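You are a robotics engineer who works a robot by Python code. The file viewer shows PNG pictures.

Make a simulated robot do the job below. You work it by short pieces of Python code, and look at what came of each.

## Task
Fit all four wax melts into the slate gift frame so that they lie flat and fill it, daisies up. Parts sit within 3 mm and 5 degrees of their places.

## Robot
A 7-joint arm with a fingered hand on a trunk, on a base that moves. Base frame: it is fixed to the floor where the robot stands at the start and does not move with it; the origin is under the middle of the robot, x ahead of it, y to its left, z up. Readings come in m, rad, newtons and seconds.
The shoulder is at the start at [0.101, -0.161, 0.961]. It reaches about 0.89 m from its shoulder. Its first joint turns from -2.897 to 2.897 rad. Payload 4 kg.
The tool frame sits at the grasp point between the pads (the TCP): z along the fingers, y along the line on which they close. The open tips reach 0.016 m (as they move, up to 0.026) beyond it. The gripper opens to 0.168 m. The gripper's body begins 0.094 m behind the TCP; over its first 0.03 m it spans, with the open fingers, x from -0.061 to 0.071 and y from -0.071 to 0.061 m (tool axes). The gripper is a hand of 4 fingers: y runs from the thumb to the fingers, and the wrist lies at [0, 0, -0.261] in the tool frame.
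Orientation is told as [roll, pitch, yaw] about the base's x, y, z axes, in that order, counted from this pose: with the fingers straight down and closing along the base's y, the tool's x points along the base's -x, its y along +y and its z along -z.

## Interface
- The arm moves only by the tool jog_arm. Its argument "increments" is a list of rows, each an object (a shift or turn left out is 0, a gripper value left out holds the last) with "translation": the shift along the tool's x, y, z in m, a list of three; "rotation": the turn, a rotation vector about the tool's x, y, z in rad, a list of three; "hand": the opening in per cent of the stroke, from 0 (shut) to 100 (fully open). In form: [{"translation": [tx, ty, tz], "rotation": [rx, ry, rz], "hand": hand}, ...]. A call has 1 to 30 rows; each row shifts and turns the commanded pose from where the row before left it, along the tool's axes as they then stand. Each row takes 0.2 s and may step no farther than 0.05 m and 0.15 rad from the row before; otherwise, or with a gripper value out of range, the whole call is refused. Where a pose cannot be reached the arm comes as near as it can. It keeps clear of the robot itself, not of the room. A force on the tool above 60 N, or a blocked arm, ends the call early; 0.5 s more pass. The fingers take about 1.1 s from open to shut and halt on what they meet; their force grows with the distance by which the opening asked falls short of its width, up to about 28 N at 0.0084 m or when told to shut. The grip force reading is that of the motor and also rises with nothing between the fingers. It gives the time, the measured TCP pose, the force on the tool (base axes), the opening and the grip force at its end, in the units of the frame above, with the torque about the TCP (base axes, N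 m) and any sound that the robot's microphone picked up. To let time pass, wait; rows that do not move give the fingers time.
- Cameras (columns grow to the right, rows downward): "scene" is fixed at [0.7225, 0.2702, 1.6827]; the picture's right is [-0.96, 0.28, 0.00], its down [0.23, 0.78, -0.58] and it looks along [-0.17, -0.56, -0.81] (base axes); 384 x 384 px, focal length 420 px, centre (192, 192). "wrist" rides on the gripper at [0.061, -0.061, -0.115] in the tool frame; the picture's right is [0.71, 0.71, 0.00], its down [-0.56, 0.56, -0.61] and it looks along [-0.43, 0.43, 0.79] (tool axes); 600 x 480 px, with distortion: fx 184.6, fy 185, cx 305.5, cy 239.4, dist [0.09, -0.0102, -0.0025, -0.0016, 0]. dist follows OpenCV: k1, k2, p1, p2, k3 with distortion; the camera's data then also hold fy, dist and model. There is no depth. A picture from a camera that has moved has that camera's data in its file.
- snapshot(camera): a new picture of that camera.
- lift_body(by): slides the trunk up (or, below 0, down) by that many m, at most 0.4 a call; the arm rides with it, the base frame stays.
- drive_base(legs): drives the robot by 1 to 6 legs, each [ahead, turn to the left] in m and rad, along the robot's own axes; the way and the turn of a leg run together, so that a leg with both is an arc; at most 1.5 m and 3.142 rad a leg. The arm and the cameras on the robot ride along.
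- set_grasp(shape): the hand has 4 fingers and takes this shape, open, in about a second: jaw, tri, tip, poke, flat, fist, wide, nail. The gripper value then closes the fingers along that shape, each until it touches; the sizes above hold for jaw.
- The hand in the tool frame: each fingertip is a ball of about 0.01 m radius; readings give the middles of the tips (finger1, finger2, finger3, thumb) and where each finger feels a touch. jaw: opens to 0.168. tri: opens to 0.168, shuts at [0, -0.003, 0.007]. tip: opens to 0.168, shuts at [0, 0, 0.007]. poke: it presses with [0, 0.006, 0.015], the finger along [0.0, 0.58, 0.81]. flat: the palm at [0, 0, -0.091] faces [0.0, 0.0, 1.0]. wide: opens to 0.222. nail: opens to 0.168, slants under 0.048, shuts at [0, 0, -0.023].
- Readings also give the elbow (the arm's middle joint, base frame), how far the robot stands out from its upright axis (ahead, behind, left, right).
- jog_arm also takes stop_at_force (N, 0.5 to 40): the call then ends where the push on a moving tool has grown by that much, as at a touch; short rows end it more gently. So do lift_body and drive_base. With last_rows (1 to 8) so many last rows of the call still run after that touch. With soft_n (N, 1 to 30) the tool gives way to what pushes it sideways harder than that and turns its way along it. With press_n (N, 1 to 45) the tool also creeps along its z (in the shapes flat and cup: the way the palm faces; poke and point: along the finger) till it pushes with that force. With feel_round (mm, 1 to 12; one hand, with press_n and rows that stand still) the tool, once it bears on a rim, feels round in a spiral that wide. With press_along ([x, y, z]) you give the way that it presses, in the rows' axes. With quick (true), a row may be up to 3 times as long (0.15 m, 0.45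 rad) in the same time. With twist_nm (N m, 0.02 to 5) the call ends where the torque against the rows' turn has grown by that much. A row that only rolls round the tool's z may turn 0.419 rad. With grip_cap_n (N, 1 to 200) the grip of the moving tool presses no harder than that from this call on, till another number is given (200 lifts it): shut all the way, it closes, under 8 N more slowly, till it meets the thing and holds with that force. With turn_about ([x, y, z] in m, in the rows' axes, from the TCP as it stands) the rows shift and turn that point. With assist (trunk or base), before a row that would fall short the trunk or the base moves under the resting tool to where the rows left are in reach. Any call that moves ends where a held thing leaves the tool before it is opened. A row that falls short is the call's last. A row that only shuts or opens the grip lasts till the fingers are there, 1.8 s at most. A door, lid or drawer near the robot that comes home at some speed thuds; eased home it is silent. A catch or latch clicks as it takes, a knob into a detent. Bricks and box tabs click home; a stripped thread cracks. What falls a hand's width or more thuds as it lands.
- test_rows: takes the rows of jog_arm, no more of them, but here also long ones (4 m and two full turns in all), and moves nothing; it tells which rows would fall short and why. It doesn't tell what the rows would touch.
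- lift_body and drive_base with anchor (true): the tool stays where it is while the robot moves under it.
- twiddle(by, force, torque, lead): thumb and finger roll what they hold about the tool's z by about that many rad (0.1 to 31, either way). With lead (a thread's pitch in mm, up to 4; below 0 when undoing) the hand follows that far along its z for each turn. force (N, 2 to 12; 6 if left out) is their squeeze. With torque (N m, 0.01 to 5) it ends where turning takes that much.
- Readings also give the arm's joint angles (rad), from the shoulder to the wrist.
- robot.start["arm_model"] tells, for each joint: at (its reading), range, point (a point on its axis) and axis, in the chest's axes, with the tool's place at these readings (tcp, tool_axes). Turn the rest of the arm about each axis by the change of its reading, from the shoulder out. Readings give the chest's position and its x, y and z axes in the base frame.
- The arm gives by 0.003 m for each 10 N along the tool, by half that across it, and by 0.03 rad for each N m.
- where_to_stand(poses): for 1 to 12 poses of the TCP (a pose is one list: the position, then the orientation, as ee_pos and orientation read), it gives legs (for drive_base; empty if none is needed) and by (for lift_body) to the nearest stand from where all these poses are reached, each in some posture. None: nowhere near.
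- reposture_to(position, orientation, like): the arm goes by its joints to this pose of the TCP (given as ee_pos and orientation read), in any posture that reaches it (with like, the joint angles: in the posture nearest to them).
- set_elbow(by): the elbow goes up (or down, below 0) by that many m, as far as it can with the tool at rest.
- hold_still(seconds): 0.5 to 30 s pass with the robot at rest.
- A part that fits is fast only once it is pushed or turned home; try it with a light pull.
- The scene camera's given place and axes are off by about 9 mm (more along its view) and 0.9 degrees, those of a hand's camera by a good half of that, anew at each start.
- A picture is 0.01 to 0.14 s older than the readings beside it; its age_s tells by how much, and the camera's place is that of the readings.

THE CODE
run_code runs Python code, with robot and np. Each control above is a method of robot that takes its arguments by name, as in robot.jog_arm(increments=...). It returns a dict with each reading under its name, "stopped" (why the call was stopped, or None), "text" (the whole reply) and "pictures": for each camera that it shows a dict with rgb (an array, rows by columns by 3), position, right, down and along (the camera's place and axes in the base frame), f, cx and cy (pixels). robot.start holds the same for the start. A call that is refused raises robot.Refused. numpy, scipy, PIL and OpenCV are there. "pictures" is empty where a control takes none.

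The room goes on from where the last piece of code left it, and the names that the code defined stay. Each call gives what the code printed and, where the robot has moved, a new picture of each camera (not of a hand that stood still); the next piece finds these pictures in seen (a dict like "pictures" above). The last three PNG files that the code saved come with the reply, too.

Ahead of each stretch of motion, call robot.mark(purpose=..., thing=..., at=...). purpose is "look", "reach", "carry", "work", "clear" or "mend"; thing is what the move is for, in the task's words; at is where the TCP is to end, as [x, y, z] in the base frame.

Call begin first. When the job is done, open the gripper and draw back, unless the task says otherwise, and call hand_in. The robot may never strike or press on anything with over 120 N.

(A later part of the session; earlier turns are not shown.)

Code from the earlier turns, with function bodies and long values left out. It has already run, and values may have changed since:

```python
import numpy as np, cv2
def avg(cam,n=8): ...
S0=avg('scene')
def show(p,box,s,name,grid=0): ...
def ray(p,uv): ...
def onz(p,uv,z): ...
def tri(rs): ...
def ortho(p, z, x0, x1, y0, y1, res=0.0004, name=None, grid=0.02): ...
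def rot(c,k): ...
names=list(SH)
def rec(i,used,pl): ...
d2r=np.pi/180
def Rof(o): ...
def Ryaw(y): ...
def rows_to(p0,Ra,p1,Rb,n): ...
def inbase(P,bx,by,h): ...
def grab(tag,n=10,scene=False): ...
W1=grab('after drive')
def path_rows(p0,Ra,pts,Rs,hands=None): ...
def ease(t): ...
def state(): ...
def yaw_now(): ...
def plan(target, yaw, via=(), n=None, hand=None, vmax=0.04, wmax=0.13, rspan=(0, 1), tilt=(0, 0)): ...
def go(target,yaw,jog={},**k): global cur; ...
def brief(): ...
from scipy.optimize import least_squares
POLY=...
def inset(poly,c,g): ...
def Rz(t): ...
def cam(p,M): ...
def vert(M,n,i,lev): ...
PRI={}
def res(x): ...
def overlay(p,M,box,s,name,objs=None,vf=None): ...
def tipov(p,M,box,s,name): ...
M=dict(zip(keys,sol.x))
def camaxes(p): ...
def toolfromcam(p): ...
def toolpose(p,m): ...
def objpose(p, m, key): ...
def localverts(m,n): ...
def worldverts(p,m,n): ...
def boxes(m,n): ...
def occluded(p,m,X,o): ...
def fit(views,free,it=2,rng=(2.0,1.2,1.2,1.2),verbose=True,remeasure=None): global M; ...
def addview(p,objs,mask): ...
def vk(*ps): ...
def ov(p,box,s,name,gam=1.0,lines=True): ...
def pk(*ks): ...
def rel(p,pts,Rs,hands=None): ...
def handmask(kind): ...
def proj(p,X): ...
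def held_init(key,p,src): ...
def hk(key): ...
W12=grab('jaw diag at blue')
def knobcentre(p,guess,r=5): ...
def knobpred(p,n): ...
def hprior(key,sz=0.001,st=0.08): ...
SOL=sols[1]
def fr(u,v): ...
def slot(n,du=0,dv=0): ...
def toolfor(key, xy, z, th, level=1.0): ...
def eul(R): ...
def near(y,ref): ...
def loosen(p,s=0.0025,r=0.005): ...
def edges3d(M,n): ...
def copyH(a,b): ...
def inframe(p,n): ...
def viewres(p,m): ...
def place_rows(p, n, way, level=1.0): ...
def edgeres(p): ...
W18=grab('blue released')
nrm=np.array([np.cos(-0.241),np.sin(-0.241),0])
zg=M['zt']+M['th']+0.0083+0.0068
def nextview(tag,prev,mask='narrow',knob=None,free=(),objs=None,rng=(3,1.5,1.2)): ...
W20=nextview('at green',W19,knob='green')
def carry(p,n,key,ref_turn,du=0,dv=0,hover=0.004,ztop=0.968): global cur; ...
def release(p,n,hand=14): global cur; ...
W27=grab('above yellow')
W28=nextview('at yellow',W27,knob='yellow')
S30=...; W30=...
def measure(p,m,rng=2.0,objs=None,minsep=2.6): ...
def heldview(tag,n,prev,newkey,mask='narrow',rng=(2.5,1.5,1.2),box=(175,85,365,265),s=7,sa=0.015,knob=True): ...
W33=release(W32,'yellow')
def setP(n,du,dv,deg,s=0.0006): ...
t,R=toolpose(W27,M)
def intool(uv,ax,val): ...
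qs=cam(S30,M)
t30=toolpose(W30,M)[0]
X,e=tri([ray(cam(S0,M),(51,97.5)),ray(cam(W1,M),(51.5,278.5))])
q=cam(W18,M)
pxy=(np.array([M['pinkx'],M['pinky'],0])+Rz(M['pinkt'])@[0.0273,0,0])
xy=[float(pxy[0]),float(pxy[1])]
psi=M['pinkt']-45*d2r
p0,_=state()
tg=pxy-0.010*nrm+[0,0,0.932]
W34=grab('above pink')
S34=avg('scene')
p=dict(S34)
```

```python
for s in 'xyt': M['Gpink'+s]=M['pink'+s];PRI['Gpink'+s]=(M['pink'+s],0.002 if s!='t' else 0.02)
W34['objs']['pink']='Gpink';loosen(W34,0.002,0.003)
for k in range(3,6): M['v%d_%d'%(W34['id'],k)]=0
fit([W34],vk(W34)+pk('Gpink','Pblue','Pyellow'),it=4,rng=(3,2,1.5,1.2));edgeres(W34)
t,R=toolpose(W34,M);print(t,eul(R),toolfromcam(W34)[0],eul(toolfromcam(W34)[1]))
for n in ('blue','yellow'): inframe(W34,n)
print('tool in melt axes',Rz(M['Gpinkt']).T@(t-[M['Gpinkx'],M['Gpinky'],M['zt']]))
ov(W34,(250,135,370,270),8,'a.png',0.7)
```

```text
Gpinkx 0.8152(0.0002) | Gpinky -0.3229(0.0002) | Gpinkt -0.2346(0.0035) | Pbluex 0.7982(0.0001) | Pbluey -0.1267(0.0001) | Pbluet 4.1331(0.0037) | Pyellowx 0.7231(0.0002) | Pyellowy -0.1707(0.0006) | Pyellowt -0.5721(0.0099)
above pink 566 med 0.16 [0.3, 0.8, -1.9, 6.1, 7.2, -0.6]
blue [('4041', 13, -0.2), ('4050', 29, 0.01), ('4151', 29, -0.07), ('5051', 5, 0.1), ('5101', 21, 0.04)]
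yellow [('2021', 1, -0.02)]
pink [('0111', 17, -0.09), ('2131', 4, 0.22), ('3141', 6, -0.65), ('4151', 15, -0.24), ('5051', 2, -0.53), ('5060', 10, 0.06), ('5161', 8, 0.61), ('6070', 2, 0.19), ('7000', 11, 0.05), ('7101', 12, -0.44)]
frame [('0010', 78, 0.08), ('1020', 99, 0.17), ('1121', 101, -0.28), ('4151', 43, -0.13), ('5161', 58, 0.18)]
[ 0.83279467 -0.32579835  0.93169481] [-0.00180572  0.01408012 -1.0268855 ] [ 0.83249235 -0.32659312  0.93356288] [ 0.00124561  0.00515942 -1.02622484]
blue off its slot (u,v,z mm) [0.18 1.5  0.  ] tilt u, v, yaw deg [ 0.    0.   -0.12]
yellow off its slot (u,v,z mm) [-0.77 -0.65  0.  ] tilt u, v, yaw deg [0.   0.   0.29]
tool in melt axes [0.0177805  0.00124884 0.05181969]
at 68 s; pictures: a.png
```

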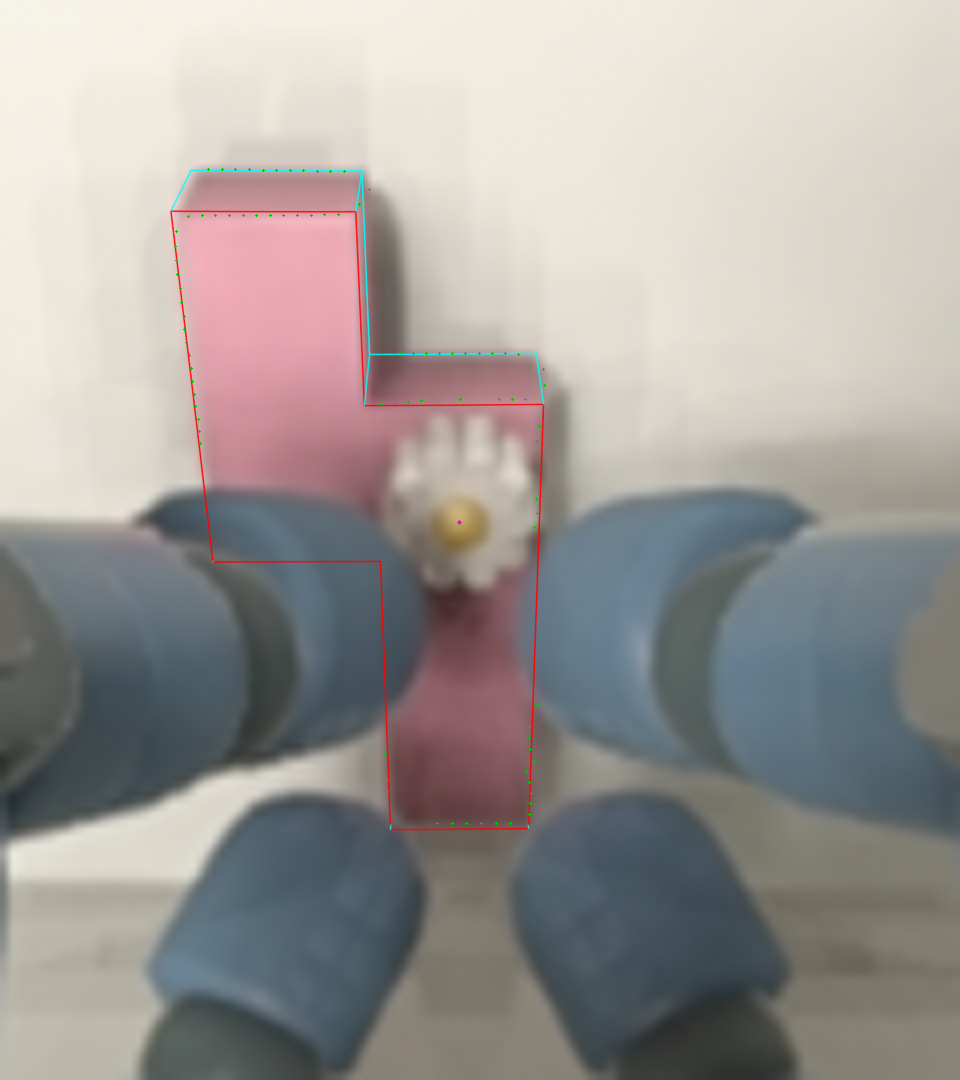

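```python
pxy=(np.array([M['Gpinkx'],M['Gpinky'],0])+Rz(M['Gpinkt'])@[0.0273,0,0]);xy=[float(pxy[0]),float(pxy[1])];psi=M['Gpinkt']-45*d2r
way=[(0.006,0.930),(0.0025,0.927),(0.0005,0.923),(0,0.919),(0,0.9155),(0,0.9135)]
pts=[pxy-a*nrm+[0,0,z] for a,z in way]
cur=robot.jog_arm(increments=rel(W34,pts,[Rof([0,0.004,psi])]*len(pts)),stop_at_force=3);brief()
W35=nextview('at pink',W34,knob='pink')
t,R=toolpose(W35,M);print('tool in melt axes',Rz(M['Gpinkt']).T@(t-[M['Gpinkx'],M['Gpinky'],M['zt']]),zg-M['zt'],psi)
ov(W35,(250,135,370,270),8,'a.png',0.7)
```

```text
{'stopped': None, 'time': 69.9, 'ee_pos': [0.8413, -0.3299, 0.9143], 'orientation': [-0.002, -0.008, -1.027], 'wrist_force': [-0.2, 0.9, 0.3], 'wrist_torque': [0.0, 0.0, 0.01], 'finger_gap': 0.0212, 'finger_force': 0.0, 'fingertips': [[0.0199, 0.0001, 0.0059], [0.0002, 0.0198, 0.0061], [-0.0204, 0.0001, 0.0057], [0.0009, -0.02, 0.0069]], 'joint angles': [0.464, -0.34, 0.878, 0.836, 0.037, 1.422, -0.946]}
["joints allow a turn about the tool's z of: [4.014, -2.793]"]

at pink 277 med 0.08 [-0.5, 0.4, -2.4, 11.4, 11.7, -2.9]
tool [ 0.842  -0.3297  0.9131] [-0.0044  0.0092 -1.0287]
tool in melt axes [ 0.02761735 -0.00040649  0.03322716] 0.03040190961063094 -1.0199623410381526
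at 70 s; pictures: scene, wrist, a.png
```

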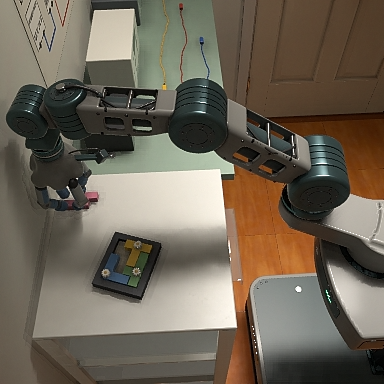

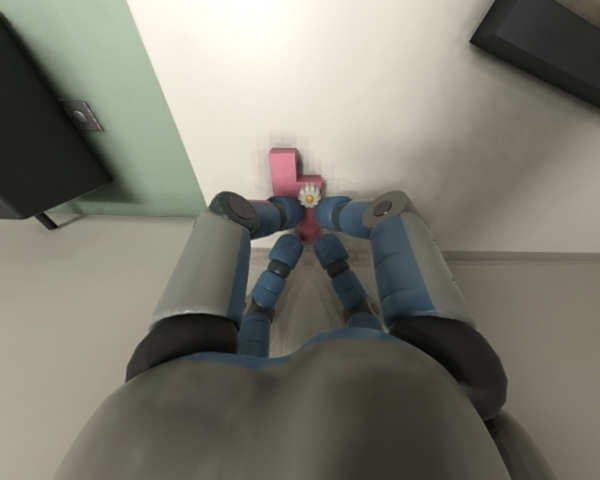

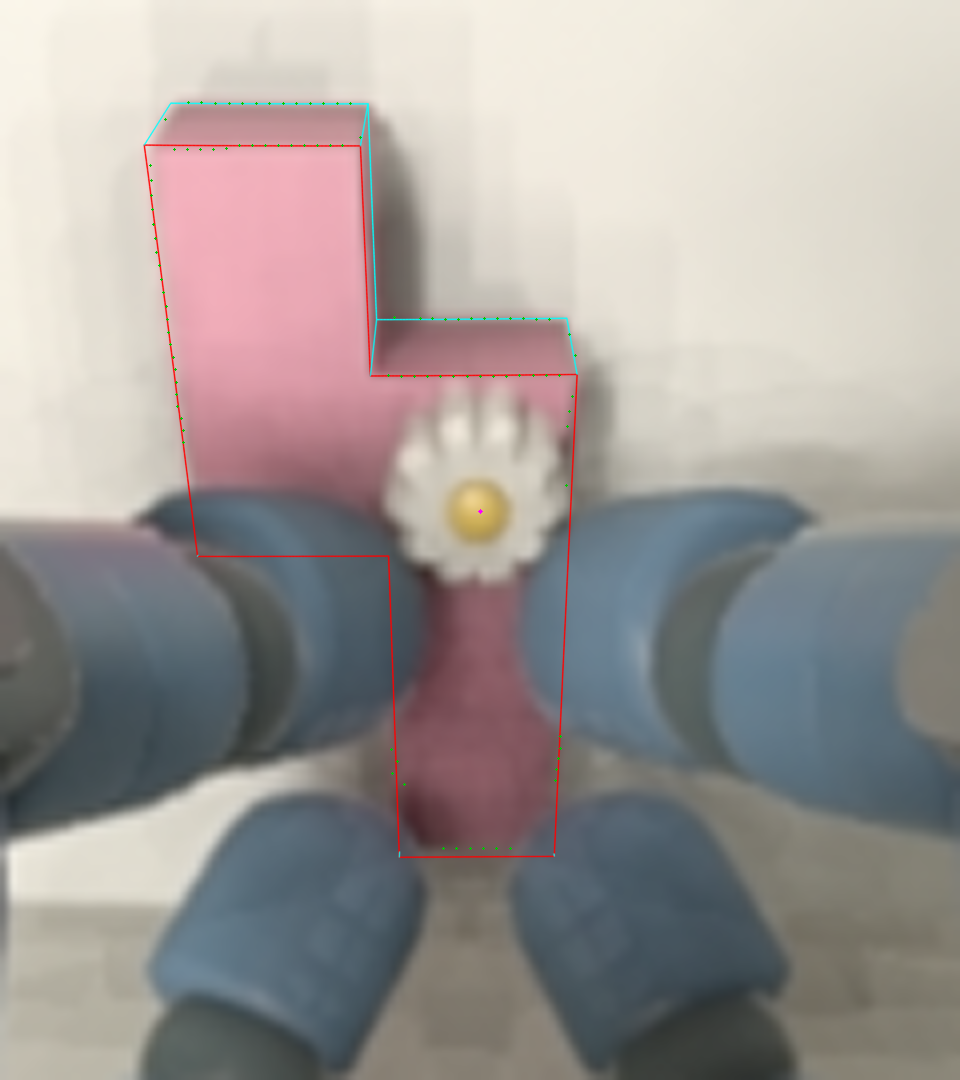

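```python
full=dict(W35['objs']);W35['objs']={'pink':'Gpink'};loosen(W35,0.003,0.003)
for k in range(3,6): M['v%d_%d'%(W35['id'],k)]=0
fit([W35],vk(W35),it=4,rng=(3,2,1.5,1.5));edgeres(W35)
t,R=toolpose(W35,M);print('tool in melt axes',Rz(M['Gpinkt']).T@(t-[M['Gpinkx'],M['Gpinky'],M['zt']]),eul(R),toolfromcam(W35)[0],eul(toolfromcam(W35)[1]))
ov(W35,(250,135,370,270),8,'a.png',0.7)
for w,n in ((W20,'green'),(W28,'yellow'),(W12,'blue')):
    print(n,'fit z',toolpose(w,M)[0][2].round(4),'camera-data z',toolfromcam(w)[0][2].round(4),'reading',w['tcp'][2])
```

```text
at pink 101 med 0.15 [-1.1, 1.0, -0.8, -0.0, -0.1, -0.7]
pink [('0001', 1, -0.43), ('0111', 22, 0.04), ('2131', 4, 0.0), ('3141', 6, -0.19), ('4151', 10, -0.14), ('5051', 2, -0.3), ('5060', 12, -0.13), ('5161', 14, -0.02), ('6070', 1, -1.13), ('7000', 13, 0.01), ('7101', 14, 0.36)]
tool in melt axes [0.02690993 0.00001966 0.03478023] [-0.00018187 -0.0067398  -1.02649634] [ 0.84245449 -0.3301035   0.91549008] [-0.00028162 -0.00663485 -1.02574923]
green fit z 0.911 camera-data z 0.9109 reading 0.911
yellow fit z 0.9114 camera-data z 0.9117 reading 0.9126
blue fit z 0.9117 camera-data z 0.9123 reading 0.911
at 70 s; pictures: a.png
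```

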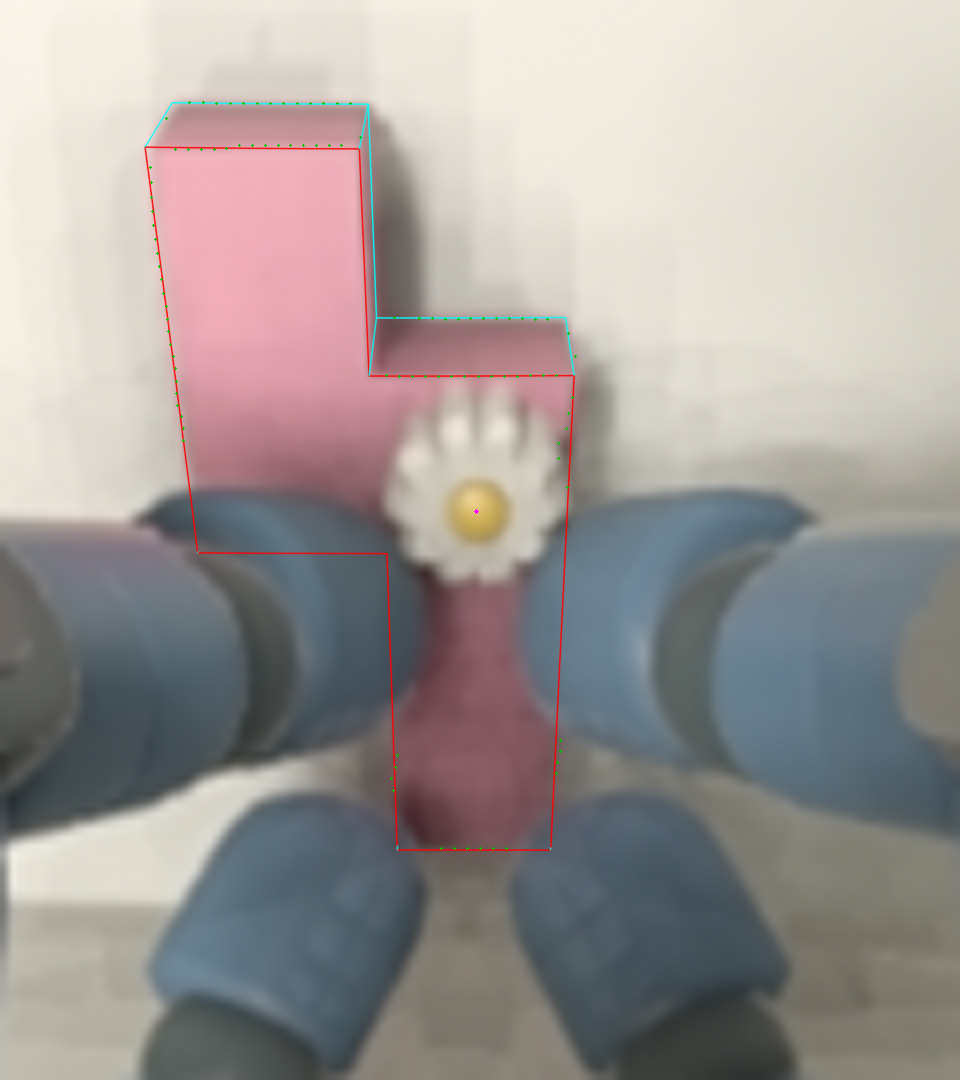

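```python
pts=[pxy+0.0001*nrm+[0,0,z] for z in (0.9128,0.911,0.9099,0.9099)]
cur=robot.jog_arm(increments=rel(W35,pts,[Rof([0,-0.001,psi])]*len(pts)));brief()
def soloview(tag,prev,n,key):
    p=grab(tag);addview(p,{n:key},'narrow');loosen(p,0.003,0.003)
    for k in range(3): M['v%d_%d'%(p['id'],k)]=M['v%d_%d'%(prev['id'],k)]
    p['knobs']={n:knobcentre(p,knobpred(p,n))};fit([p],vk(p),it=4,rng=(3,2,1.5,1.5))
    t,R=toolpose(p,M);print('tool in melt axes',Rz(M[key+'t']).T@(t-[M[key+'x'],M[key+'y'],M['zt']]),eul(R));return p
W36=soloview('at pink 2',W35,'pink','Gpink');print(psi)
ov(W36,(250,135,370,270),8,'a.png',0.7)
```

```text
{'stopped': None, 'time': 70.7, 'ee_pos': [0.8413, -0.3307, 0.9142], 'orientation': [-0.004, -0.007, -1.019], 'wrist_force': [-2.9, 0.5, 6.6], 'wrist_torque': [-0.02, 0.15, -0.02], 'finger_gap': 0.0218, 'finger_force': 0.0, 'fingertips': [[0.0199, 0.0001, 0.0059], [0.0002, 0.0198, 0.0061], [-0.0204, 0.0001, 0.0057], [0.0009, -0.02, 0.0069]], 'joint angles': [0.463, -0.34, 0.885, 0.833, 0.047, 1.422, -0.962]}
['touch: [-, -, -, [0.005, -0.0198, 0.0175]]', "joints allow a turn about the tool's z of: [4.014, -2.793]"]

at pink 2 95 med 0.14 [-1.6, 2.3, -0.6, 0.3, 0.1, -1.4]
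tool in melt axes [ 0.02652248 -0.00051644  0.03338428] [-0.00352372 -0.00691527 -1.02016072]
-1.0199623410381526
at 71 s; pictures: scene, wrist, a.png
```

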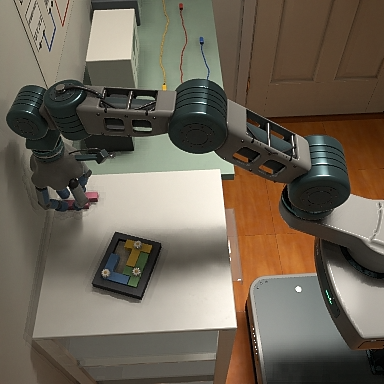

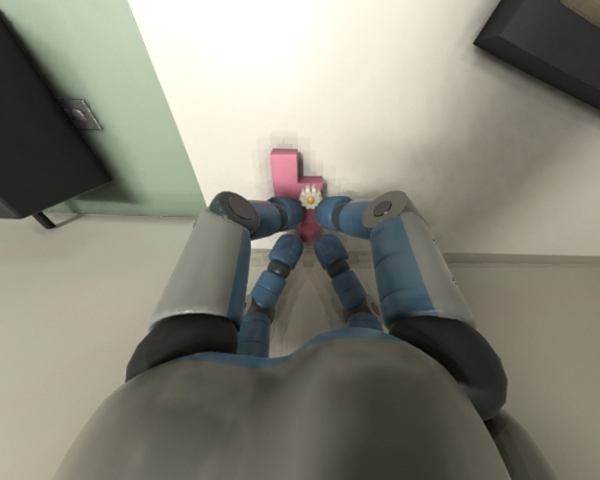

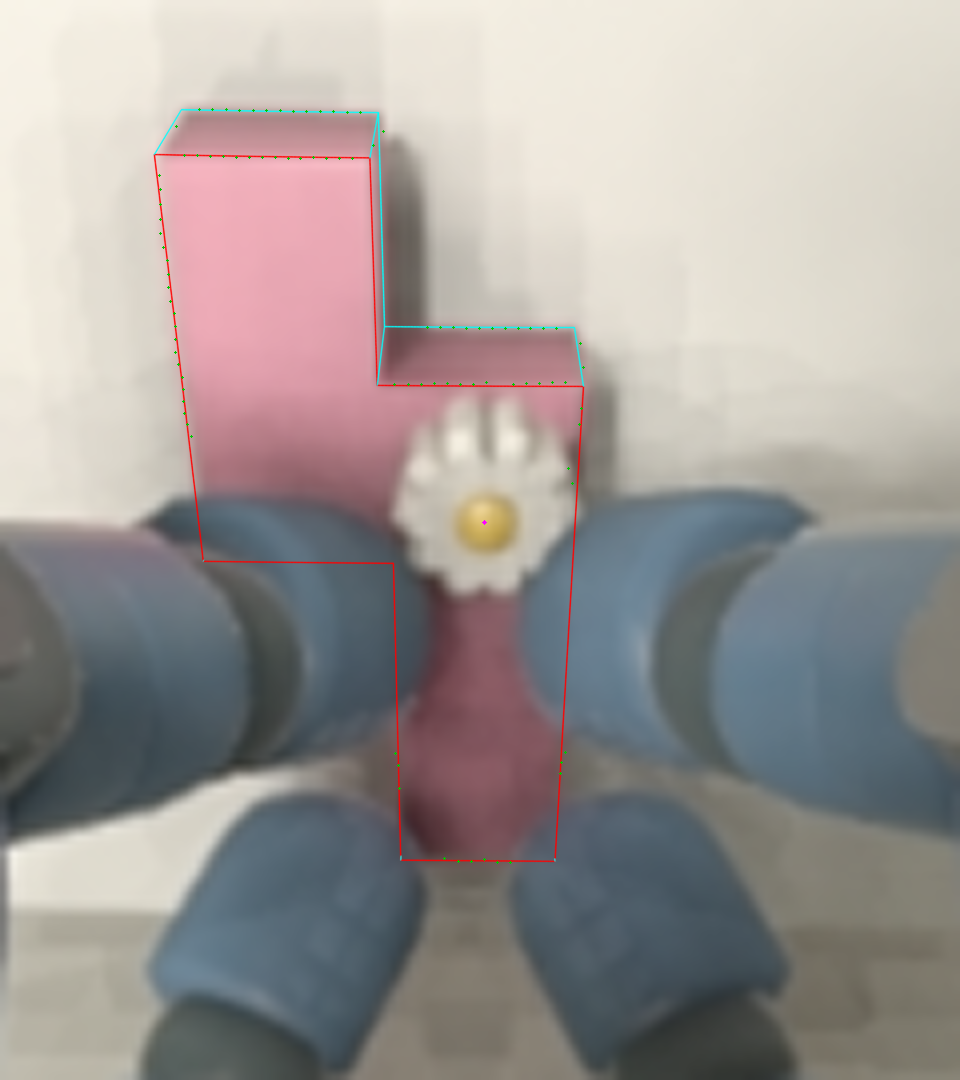

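```python
t,R=toolpose(W36,M);ax=Rz(M['Gpinkt'])
steps=[[0,0,0.0042],[0.0012,0.0003,0.0003],[0.0002,0,-0.0015],[0,0,-0.0018],[0,0,-0.0010],[0,0,0]]
cur=robot.jog_arm(increments=[{'translation':[float(v) for v in R.T@ax@s]} for s in steps]);brief()
W37=soloview('at pink 3',W36,'pink','Gpink');print(psi)
ov(W37,(250,135,370,270),8,'a.png',0.7)
```

```text
{'stopped': None, 'time': 72.0, 'ee_pos': [0.8442, -0.3311, 0.9102], 'orientation': [-0.002, -0.008, -1.019], 'wrist_force': [-0.5, -0.6, 0.4], 'wrist_torque': [0.0, -0.01, 0.0], 'finger_gap': 0.0213, 'finger_force': 0.2, 'fingertips': [[0.0199, 0.0001, 0.0059], [0.0002, 0.0198, 0.0061], [-0.0204, 0.0001, 0.0057], [0.0009, -0.02, 0.0069]], 'joint angles': [0.461, -0.337, 0.888, 0.834, 0.035, 1.415, -0.953]}
["joints allow a turn about the tool's z of: [4.014, -2.793]"]

at pink 3 64 med 0.22 [-1.6, 2.7, -2.6, -0.8, -0.0, 3.9]
tool in melt axes [ 0.02749453 -0.00033022  0.0278225 ] [-0.00117619 -0.00906501 -1.01257753]
-1.0199623410381526
at 72 s; pictures: scene, wrist, a.png
```

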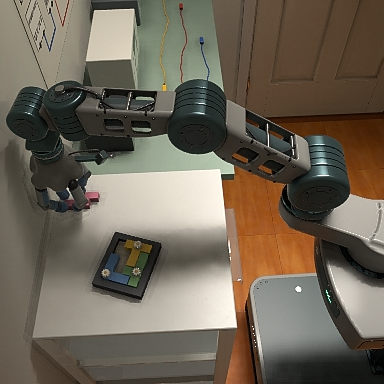

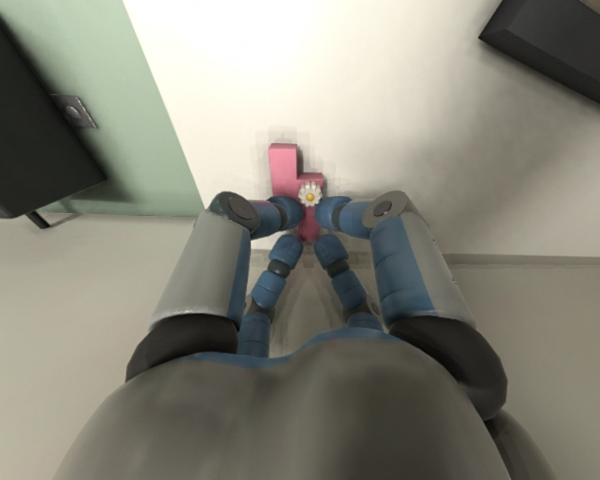

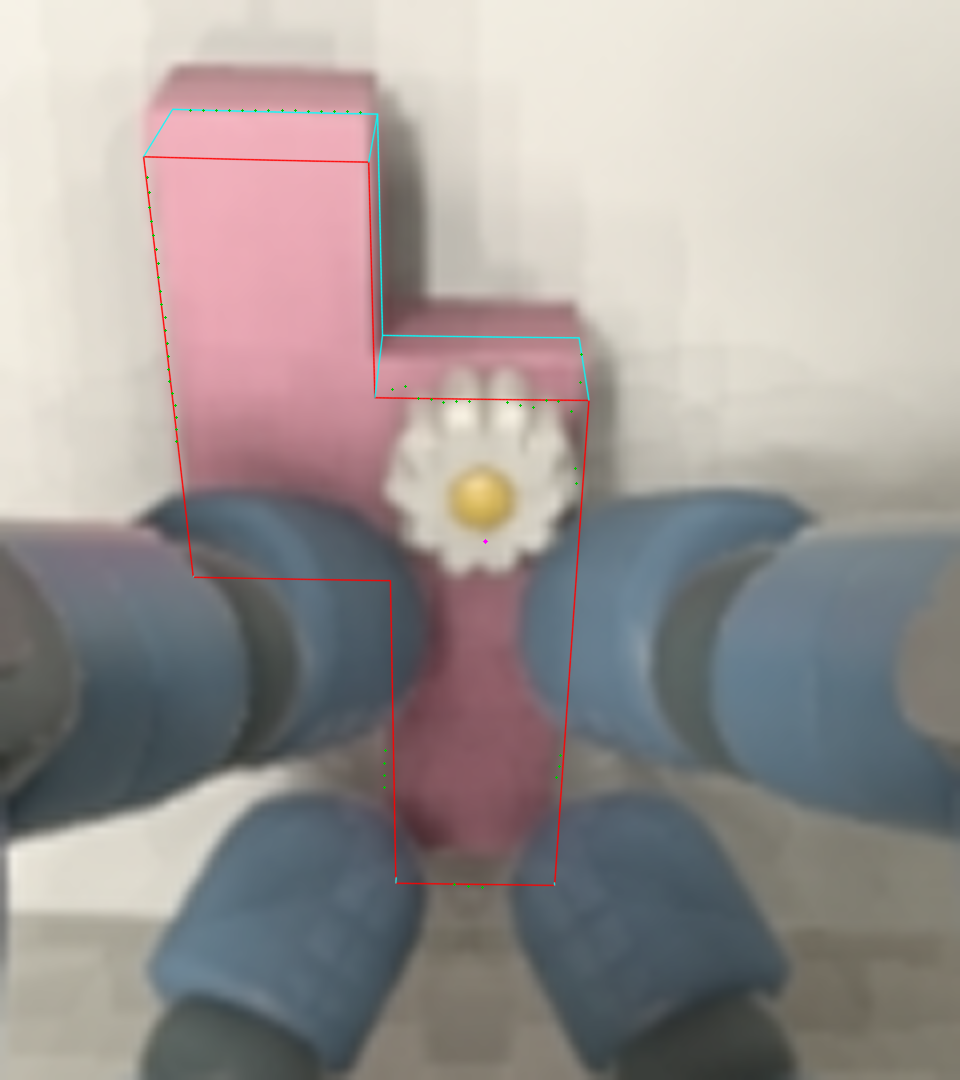

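```python
W37['knobs']={'pink':knobcentre(W37,(309.6,196.6))};print(W37['knobs'])
i=W37['id']
for k,v in enumerate((0.0008,0.0015,-0.0006,0,0,0)): M['v%d_%d'%(i,k)]=v
print(knobpred(W37,'pink'))
fit([W37],vk(W37),it=4,rng=(2.5,2,1.5,1.5));t,R=toolpose(W37,M)
print('tool in melt axes',Rz(M['Gpinkt']).T@(t-[M['Gpinkx'],M['Gpinky'],M['zt']]),eul(R),toolfromcam(W37)[0])
ov(W37,(250,135,370,270),8,'a.png',0.7)
```

```text
{'pink': array([309.92015214, 197.34943808])}
[311.08544251 197.42370281]

at pink 3 102 med 0.18 [1.4, 2.3, -0.4, 0.0, 0.9, 1.8]
tool in melt axes [ 0.03051921 -0.00005386  0.03002697] [-0.00157046 -0.0078437  -1.01470272] [ 0.84350151 -0.33232357  0.91026593]
at 72 s; pictures: a.png
```

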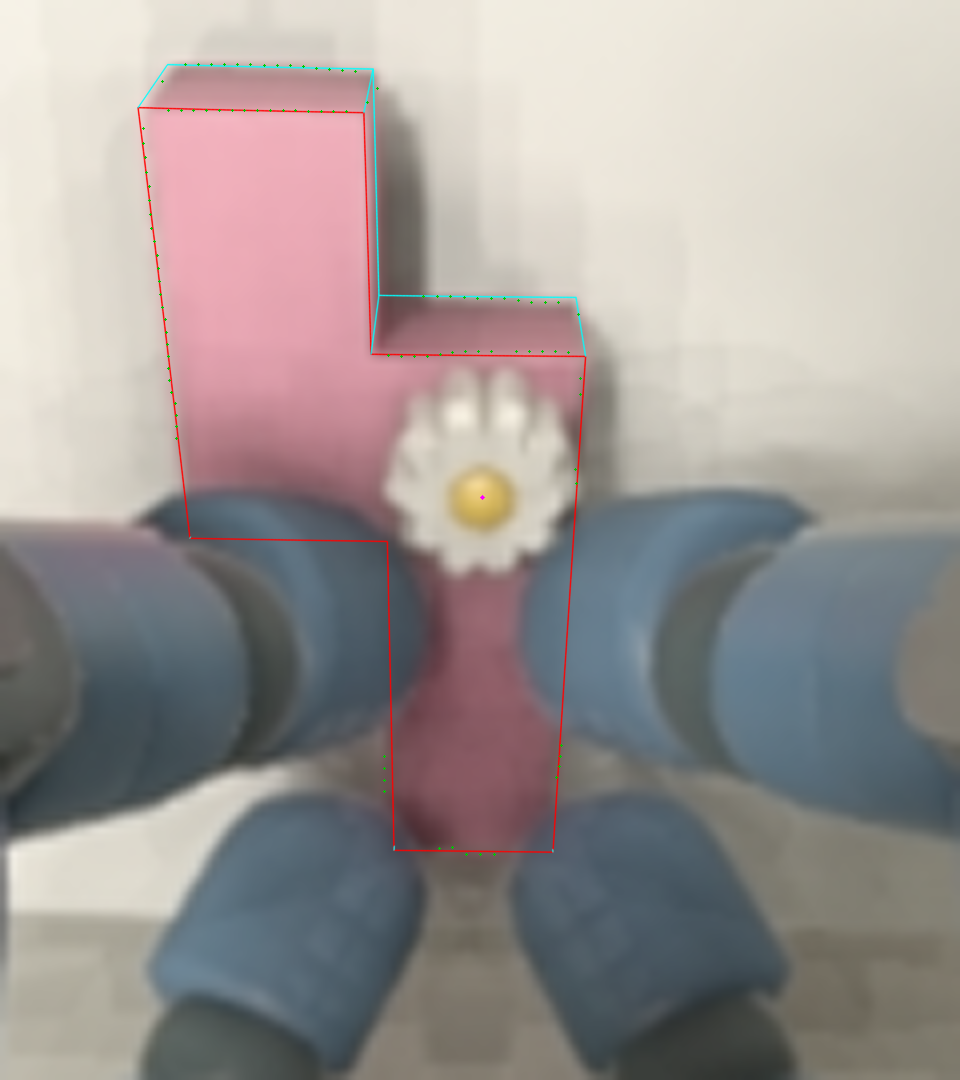

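```python
cur=robot.jog_arm(increments=[{'translation':[float(v) for v in R.T@ax@[-0.0026,0,0.0001]]},{},{},{'hand':0}],grip_cap_n=5);brief()
W38=grab('grip pink');addview(W38,{'pink':'Gpink'},'narrow');loosen(W38,0.003,0.003)
W38['knobs']={'pink':knobcentre(W38,(309.6,201),7)};print(W38['knobs'])
def knobinit(p,n):
    # slide the view sideways till the daisy's centre agrees
    i=p['id'];f=lambda x:(M.update({'v%d_0'%i:x[0],'v%d_1'%i:x[1]}),knobpred(p,n)-p['knobs'][n])[1]
    s=least_squares(f,[M['v%d_0'%i],M['v%d_1'%i]],x_scale=0.001);f(s.x)
M['v%d_2'%W38['id']]=-0.0005;knobinit(W38,'pink')
fit([W38],vk(W38),it=4,rng=(2.5,2,1.5,1.5));t,R=toolpose(W38,M)
print('tool in melt axes',Rz(M['Gpinkt']).T@(t-[M['Gpinkx'],M['Gpinky'],M['zt']]),eul(R),toolfromcam(W38)[0])
ov(W38,(250,135,370,270),8,'a.png',0.7)
```

```text
{'stopped': None, 'time': 73.3, 'ee_pos': [0.8405, -0.3304, 0.9118], 'orientation': [-0.002, -0.008, -1.019], 'wrist_force': [-0.6, -0.2, 1.7], 'wrist_torque': [0.01, 0.0, 0.02], 'finger_gap': 0.0142, 'finger_force': 4.9, 'fingertips': [[0.0187, 0.0003, 0.0079], [0.0, 0.0165, 0.0072], [-0.0177, -0.0005, 0.0071], [0.0006, -0.0165, 0.0071]], 'joint angles': [0.469, -0.347, 0.874, 0.857, 0.035, 1.407, -0.951]}
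['mean force: [-0.3, 0.02, 1.58]', 'touch: [[0.0183, -0.005, 0.017], [-0.0052, 0.0174, 0.017], [-0.0178, 0.0041, 0.0167], [0.0044, -0.0163, 0.0167]]', "joints allow a turn about the tool's z of: [4.014, -2.793]"]
{'pink': array([309.92847631, 197.25252224])}

grip pink 104 med 0.25 [3.7, 0.7, -0.1, -0.4, 0.6, 5.9]
tool in melt axes [0.03037439 0.00011067 0.03075642] [-0.00237852 -0.00783057 -1.01211651] [ 0.84104943 -0.33054822  0.91077651]
at 73 s; pictures: scene, wrist, a.png
```

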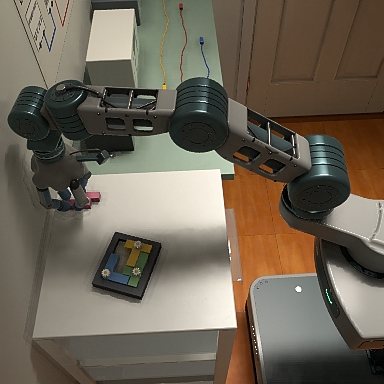

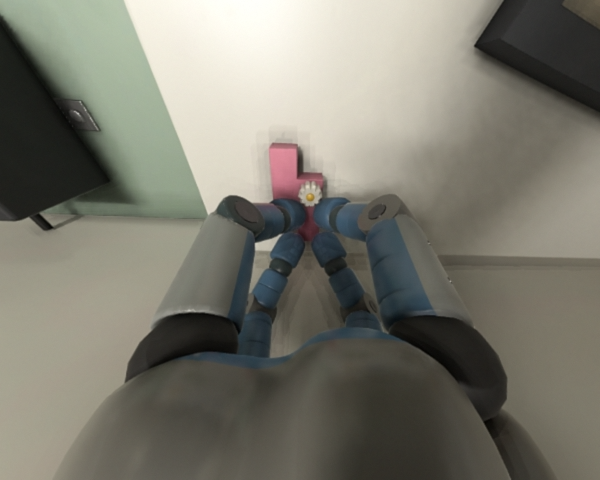

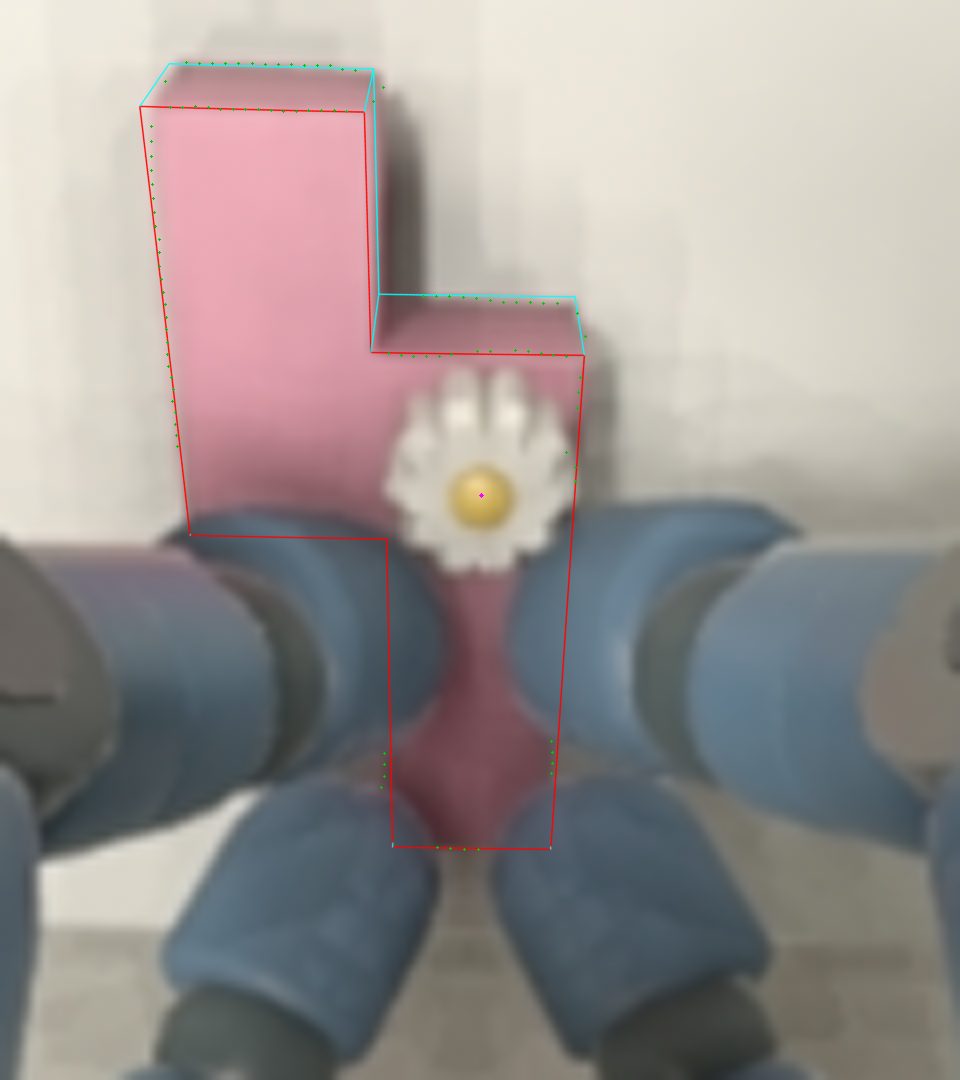

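```python
for s in 'xyt': M['G2pink'+s]=M['Gpink'+s]
W38['objs']={'pink':'G2pink'};i=W38['id']
M['G2pinkx']-=M['v%d_0'%i]-0.0005;M['v%d_0'%i]=0.0005
fit([W38],vk(W38)+pk('G2pink'),it=3,rng=(2,1.5,1.5));edgeres(W38)
held_init('Hpink',W38,'G2pink');hprior('Hpink')
setP('blue',.0005,.0011,.1);setP('green',-.0006,.0008,0);setP('yellow',-.0007,-.0006,.3)
ok=carry(W38,'pink','Hpink',71*d2r,du=-0.0003,dv=0.0006,hover=0.006,ztop=0.968)
if ok:
    W39=grab('pink over frame');S39=avg('scene',5)
    copyH('Hpink','H2pink');o=dict(W33['objs']);o['pink']='H2pink';addview(W39,o,'narrow');loosen(W39)
    for s,v in zip('zabt',(0.0005,0.02,0.02,0.02)): PRI['H2pink'+s]=(M['Hpink'+s],v)
    ov(W39,(200,90,420,280),6,'a.png',0.7)
    p=dict(S39);p['rgb']=(S39['rgb']/255)**0.6*255;show(p,(75,200,175,305),10,'c.png')
```

```text
G2pinkx 0.8118(0.0030) | G2pinky -0.3236(0.0030) | G2pinkt -0.2556(0.0043)
grip pink 104 med 0.16 [0.0, -0.0, -0.1, 0.2, -0.3, 0.0]
pink [('0001', 1, -0.7), ('0111', 26, 0.06), ('2131', 3, 0.1), ('3141', 4, -0.14), ('4151', 11, 0.04), ('5051', 1, -0.14), ('5060', 11, -0.26), ('5161', 14, 0.26), ('6070', 2, 0.12), ('7000', 14, 0.12), ('7101', 15, -0.11)]
held init [0.0216, -0.0212, 0.0306, 0.0063, 0.0048, 0.7625]
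16 [-58.80032175  13.24251465] every row is in reach
{'stopped': None, 'time': 76.9, 'ee_pos': [0.7649, -0.1393, 0.9385], 'orientation': [0.0, -0.006, 0.235], 'wrist_force': [-0.3, -0.4, -0.5], 'wrist_torque': [-0.02, 0.02, -0.02], 'finger_gap': 0.0156, 'finger_force': 5.1, 'fingertips': [[0.0187, 0.0003, 0.0079], [0.0003, 0.0169, 0.0059], [-0.0177, -0.0005, 0.0071], [0.0006, -0.0165, 0.0071]], 'joint angles': [0.66, -0.963, 0.438, 1.484, -0.002, 1.211, -1.74]}
['touch: [[0.0193, -0.0053, 0.0168], [-0.0047, 0.0172, 0.0165], [-0.018, 0.0039, 0.0173], [0.0049, -0.0177, 0.0168]]', "joints allow a turn about the tool's z of: [4.887, -1.222]"]
scene noise 0.6599600200908389
at 77 s; pictures: scene, wrist, a.png, c.png
```

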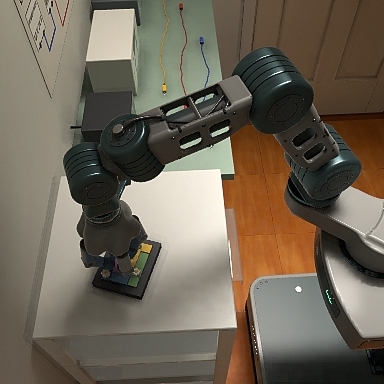

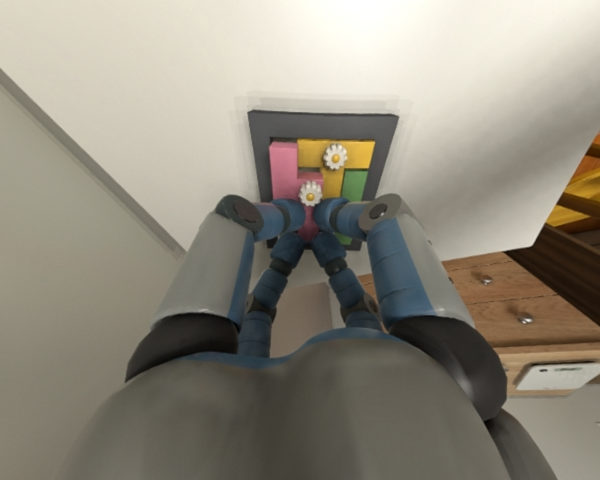

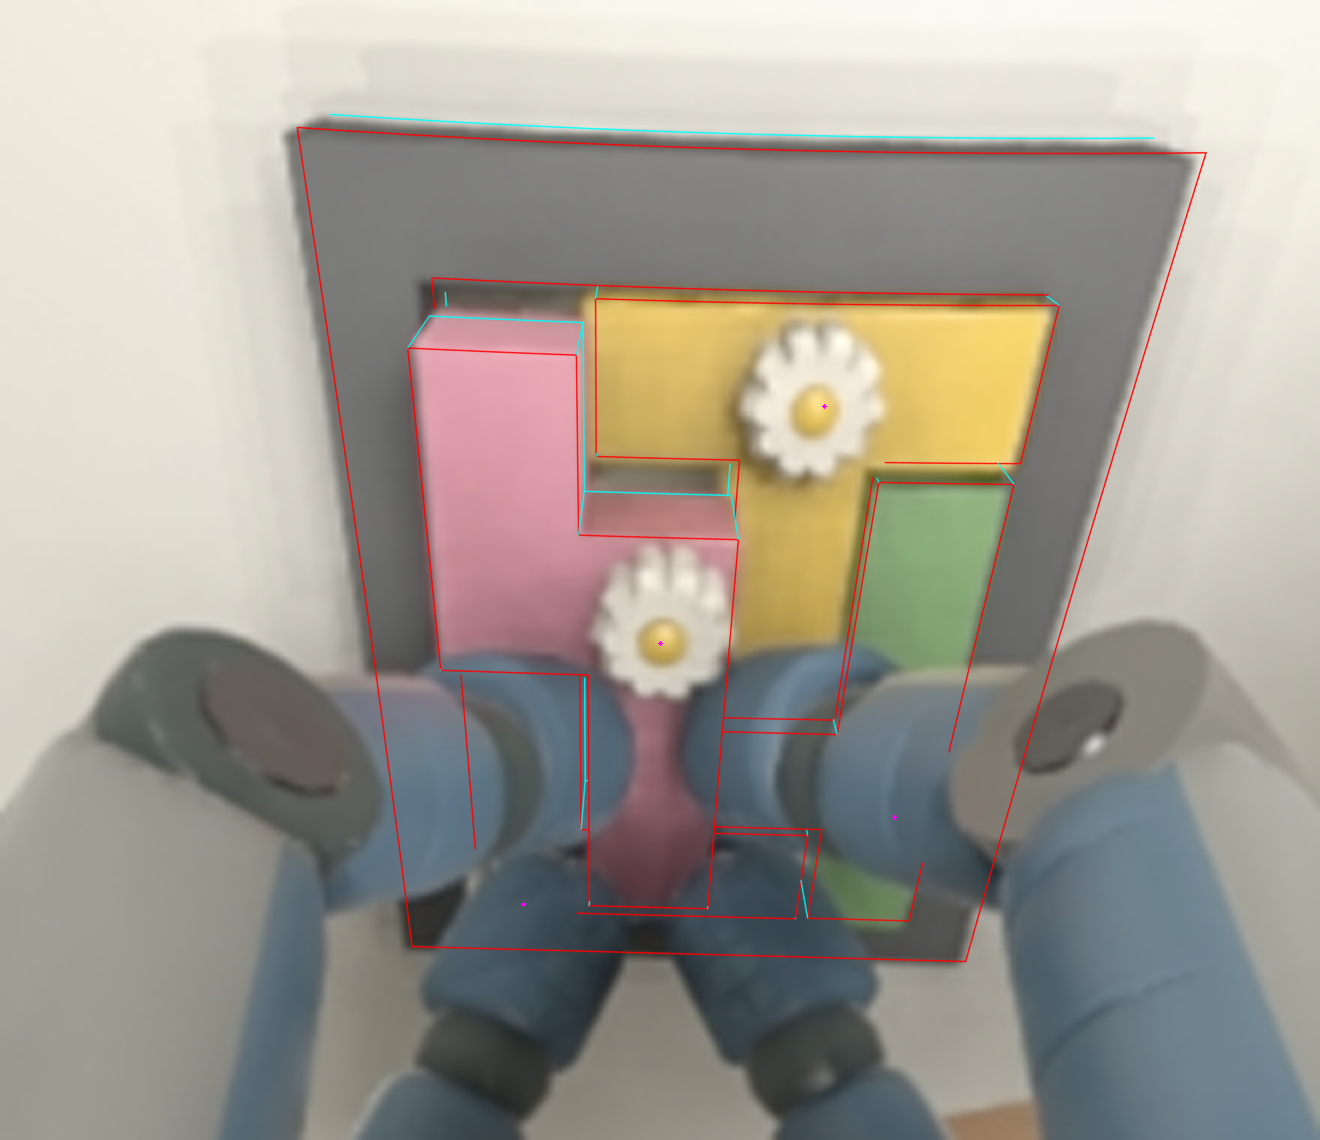

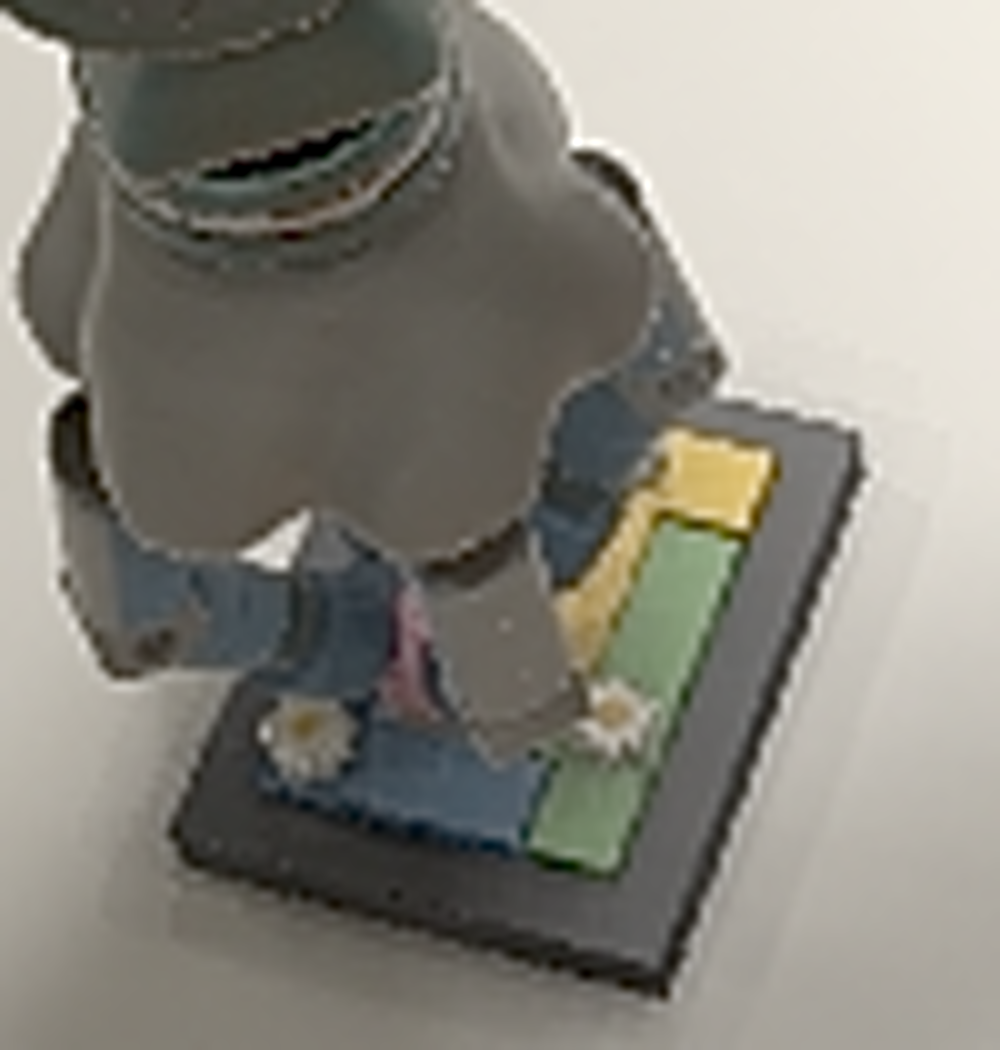

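```python
W39['knobs']={'yellow':knobcentre(W39,(335.3,157.8),5),'pink':knobcentre(W39,knobpred(W39,'pink'),6)}
knobinit(W39,'yellow')
fit([W39],vk(W39)+hk('H2pink')+pk('Pyellow','Pgreen'),it=4,rng=(2,1.5,1.5,1.2));edgeres(W39)
for n in names: inframe(W39,n)
ov(W39,(235,100,415,270),7,'a.png',0.7)
def gaps(p,n,du,dv,deg,l0=None):
    # least gap of melt n, at that offset from its slot, to walls and neighbours (frame axes)
    F=Rz(M['framet']);c=np.array([M['framex'],M['framey'],0])
    a,b,k=SOL[n];V=(np.c_[inset(POLY[n],M['c'],M['g']),np.zeros(len(POLY[n]))]@Rz(k*np.pi/2+deg*d2r).T)[:,:2]+[(a-1.5)*M['c']+du,(b-2)*M['c']+dv]
    g={'wall':min((M['fa']-np.abs(V[:,0])).min(),(M['fb']-np.abs(V[:,1])).min())}
    for m in names:
        if m==n: continue
        U=((worldverts(p,M,m)[:,1]-c)@F)[:,:2]
        f=lambda A,B:min(-cv2.pointPolygonTest((B*1000).astype(np.float32),(float(x*1000),float(y*1000)),True) for x,y in A)/1000
        g[m]=min(f(V,U),f(U,V))
    return g
best=max(((min(gaps(W39,'pink',u*1e-4,v*1e-4,d).values()),u/10,v/10,d) for u in range(-12,8,2) for v in range(-4,16,2) for d in (-.5,0,.5)));print(best,gaps(W39,'pink',best[1]/1e3,best[2]/1e3,best[3]))
```

```text
H2pinkx 0.0219(0.0002) | H2pinky -0.0211(0.0001) | H2pinkz 0.0306(0.0003) | H2pinka 0.0127(0.0114) | H2pinkb 0.0065(0.0054) | H2pinkt 0.7461(0.0035) | Pyellowx 0.7231(0.0001) | Pyellowy -0.1707(0.0001) | Pyellowt -0.5769(0.0042) | Pgreenx 0.7389(0.0002) | Pgreeny -0.1116(0.0002) | Pgreent 2.5633(0.0046)
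pink over frame 376 med 0.1 [-1.3, 0.5, -1.3, -1.3, -0.1, 0.0]
blue [('0111', 1, 0.06), ('2131', 1, 0.04)]
yellow [('2131', 10, -0.07), ('6171', 11, 0.01), ('7101', 15, 0.03)]
green [('0111', 1, 0.49), ('1121', 14, 0.01), ('2131', 11, 0.06)]
pink [('0001', 2, -0.32), ('0111', 26, 0.02), ('2131', 3, -0.01), ('3141', 2, 0.11), ('4151', 11, -0.17), ('5051', 2, 0.18), ('5060', 11, -0.07), ('5161', 10, 0.18), ('6070', 2, 0.37), ('7000', 14, 0.06), ('7101', 15, -0.08)]
frame [('0010', 89, -0.04), ('0111', 2, 0.72), ('1121', 47, 0.02), ('2131', 7, -0.16), ('3101', 50, 0.02), ('4151', 15, 0.34)]
blue off its slot (u,v,z mm) [0.5 1.1 0. ] tilt u, v, yaw deg [0.  0.  0.1]
yellow off its slot (u,v,z mm) [-0.81 -0.59  0.  ] tilt u, v, yaw deg [0.   0.   0.02]
green off its slot (u,v,z mm) [-0.86  0.72  0.  ] tilt u, v, yaw deg [ 0.    0.   -0.06]
pink off its slot (u,v,z mm) [-2.23  0.28 20.77] tilt u, v, yaw deg [-0.09  0.37 -0.75]
(0.001263799719733481, -0.6, 0.8, 0) {'wall': np.float64(0.0014363697352115304), 'blue': 0.0013095494939596127, 'yellow': 0.001263799719733481, 'green': 0.0013055496215820313}
at 77 s; pictures: a.png
```

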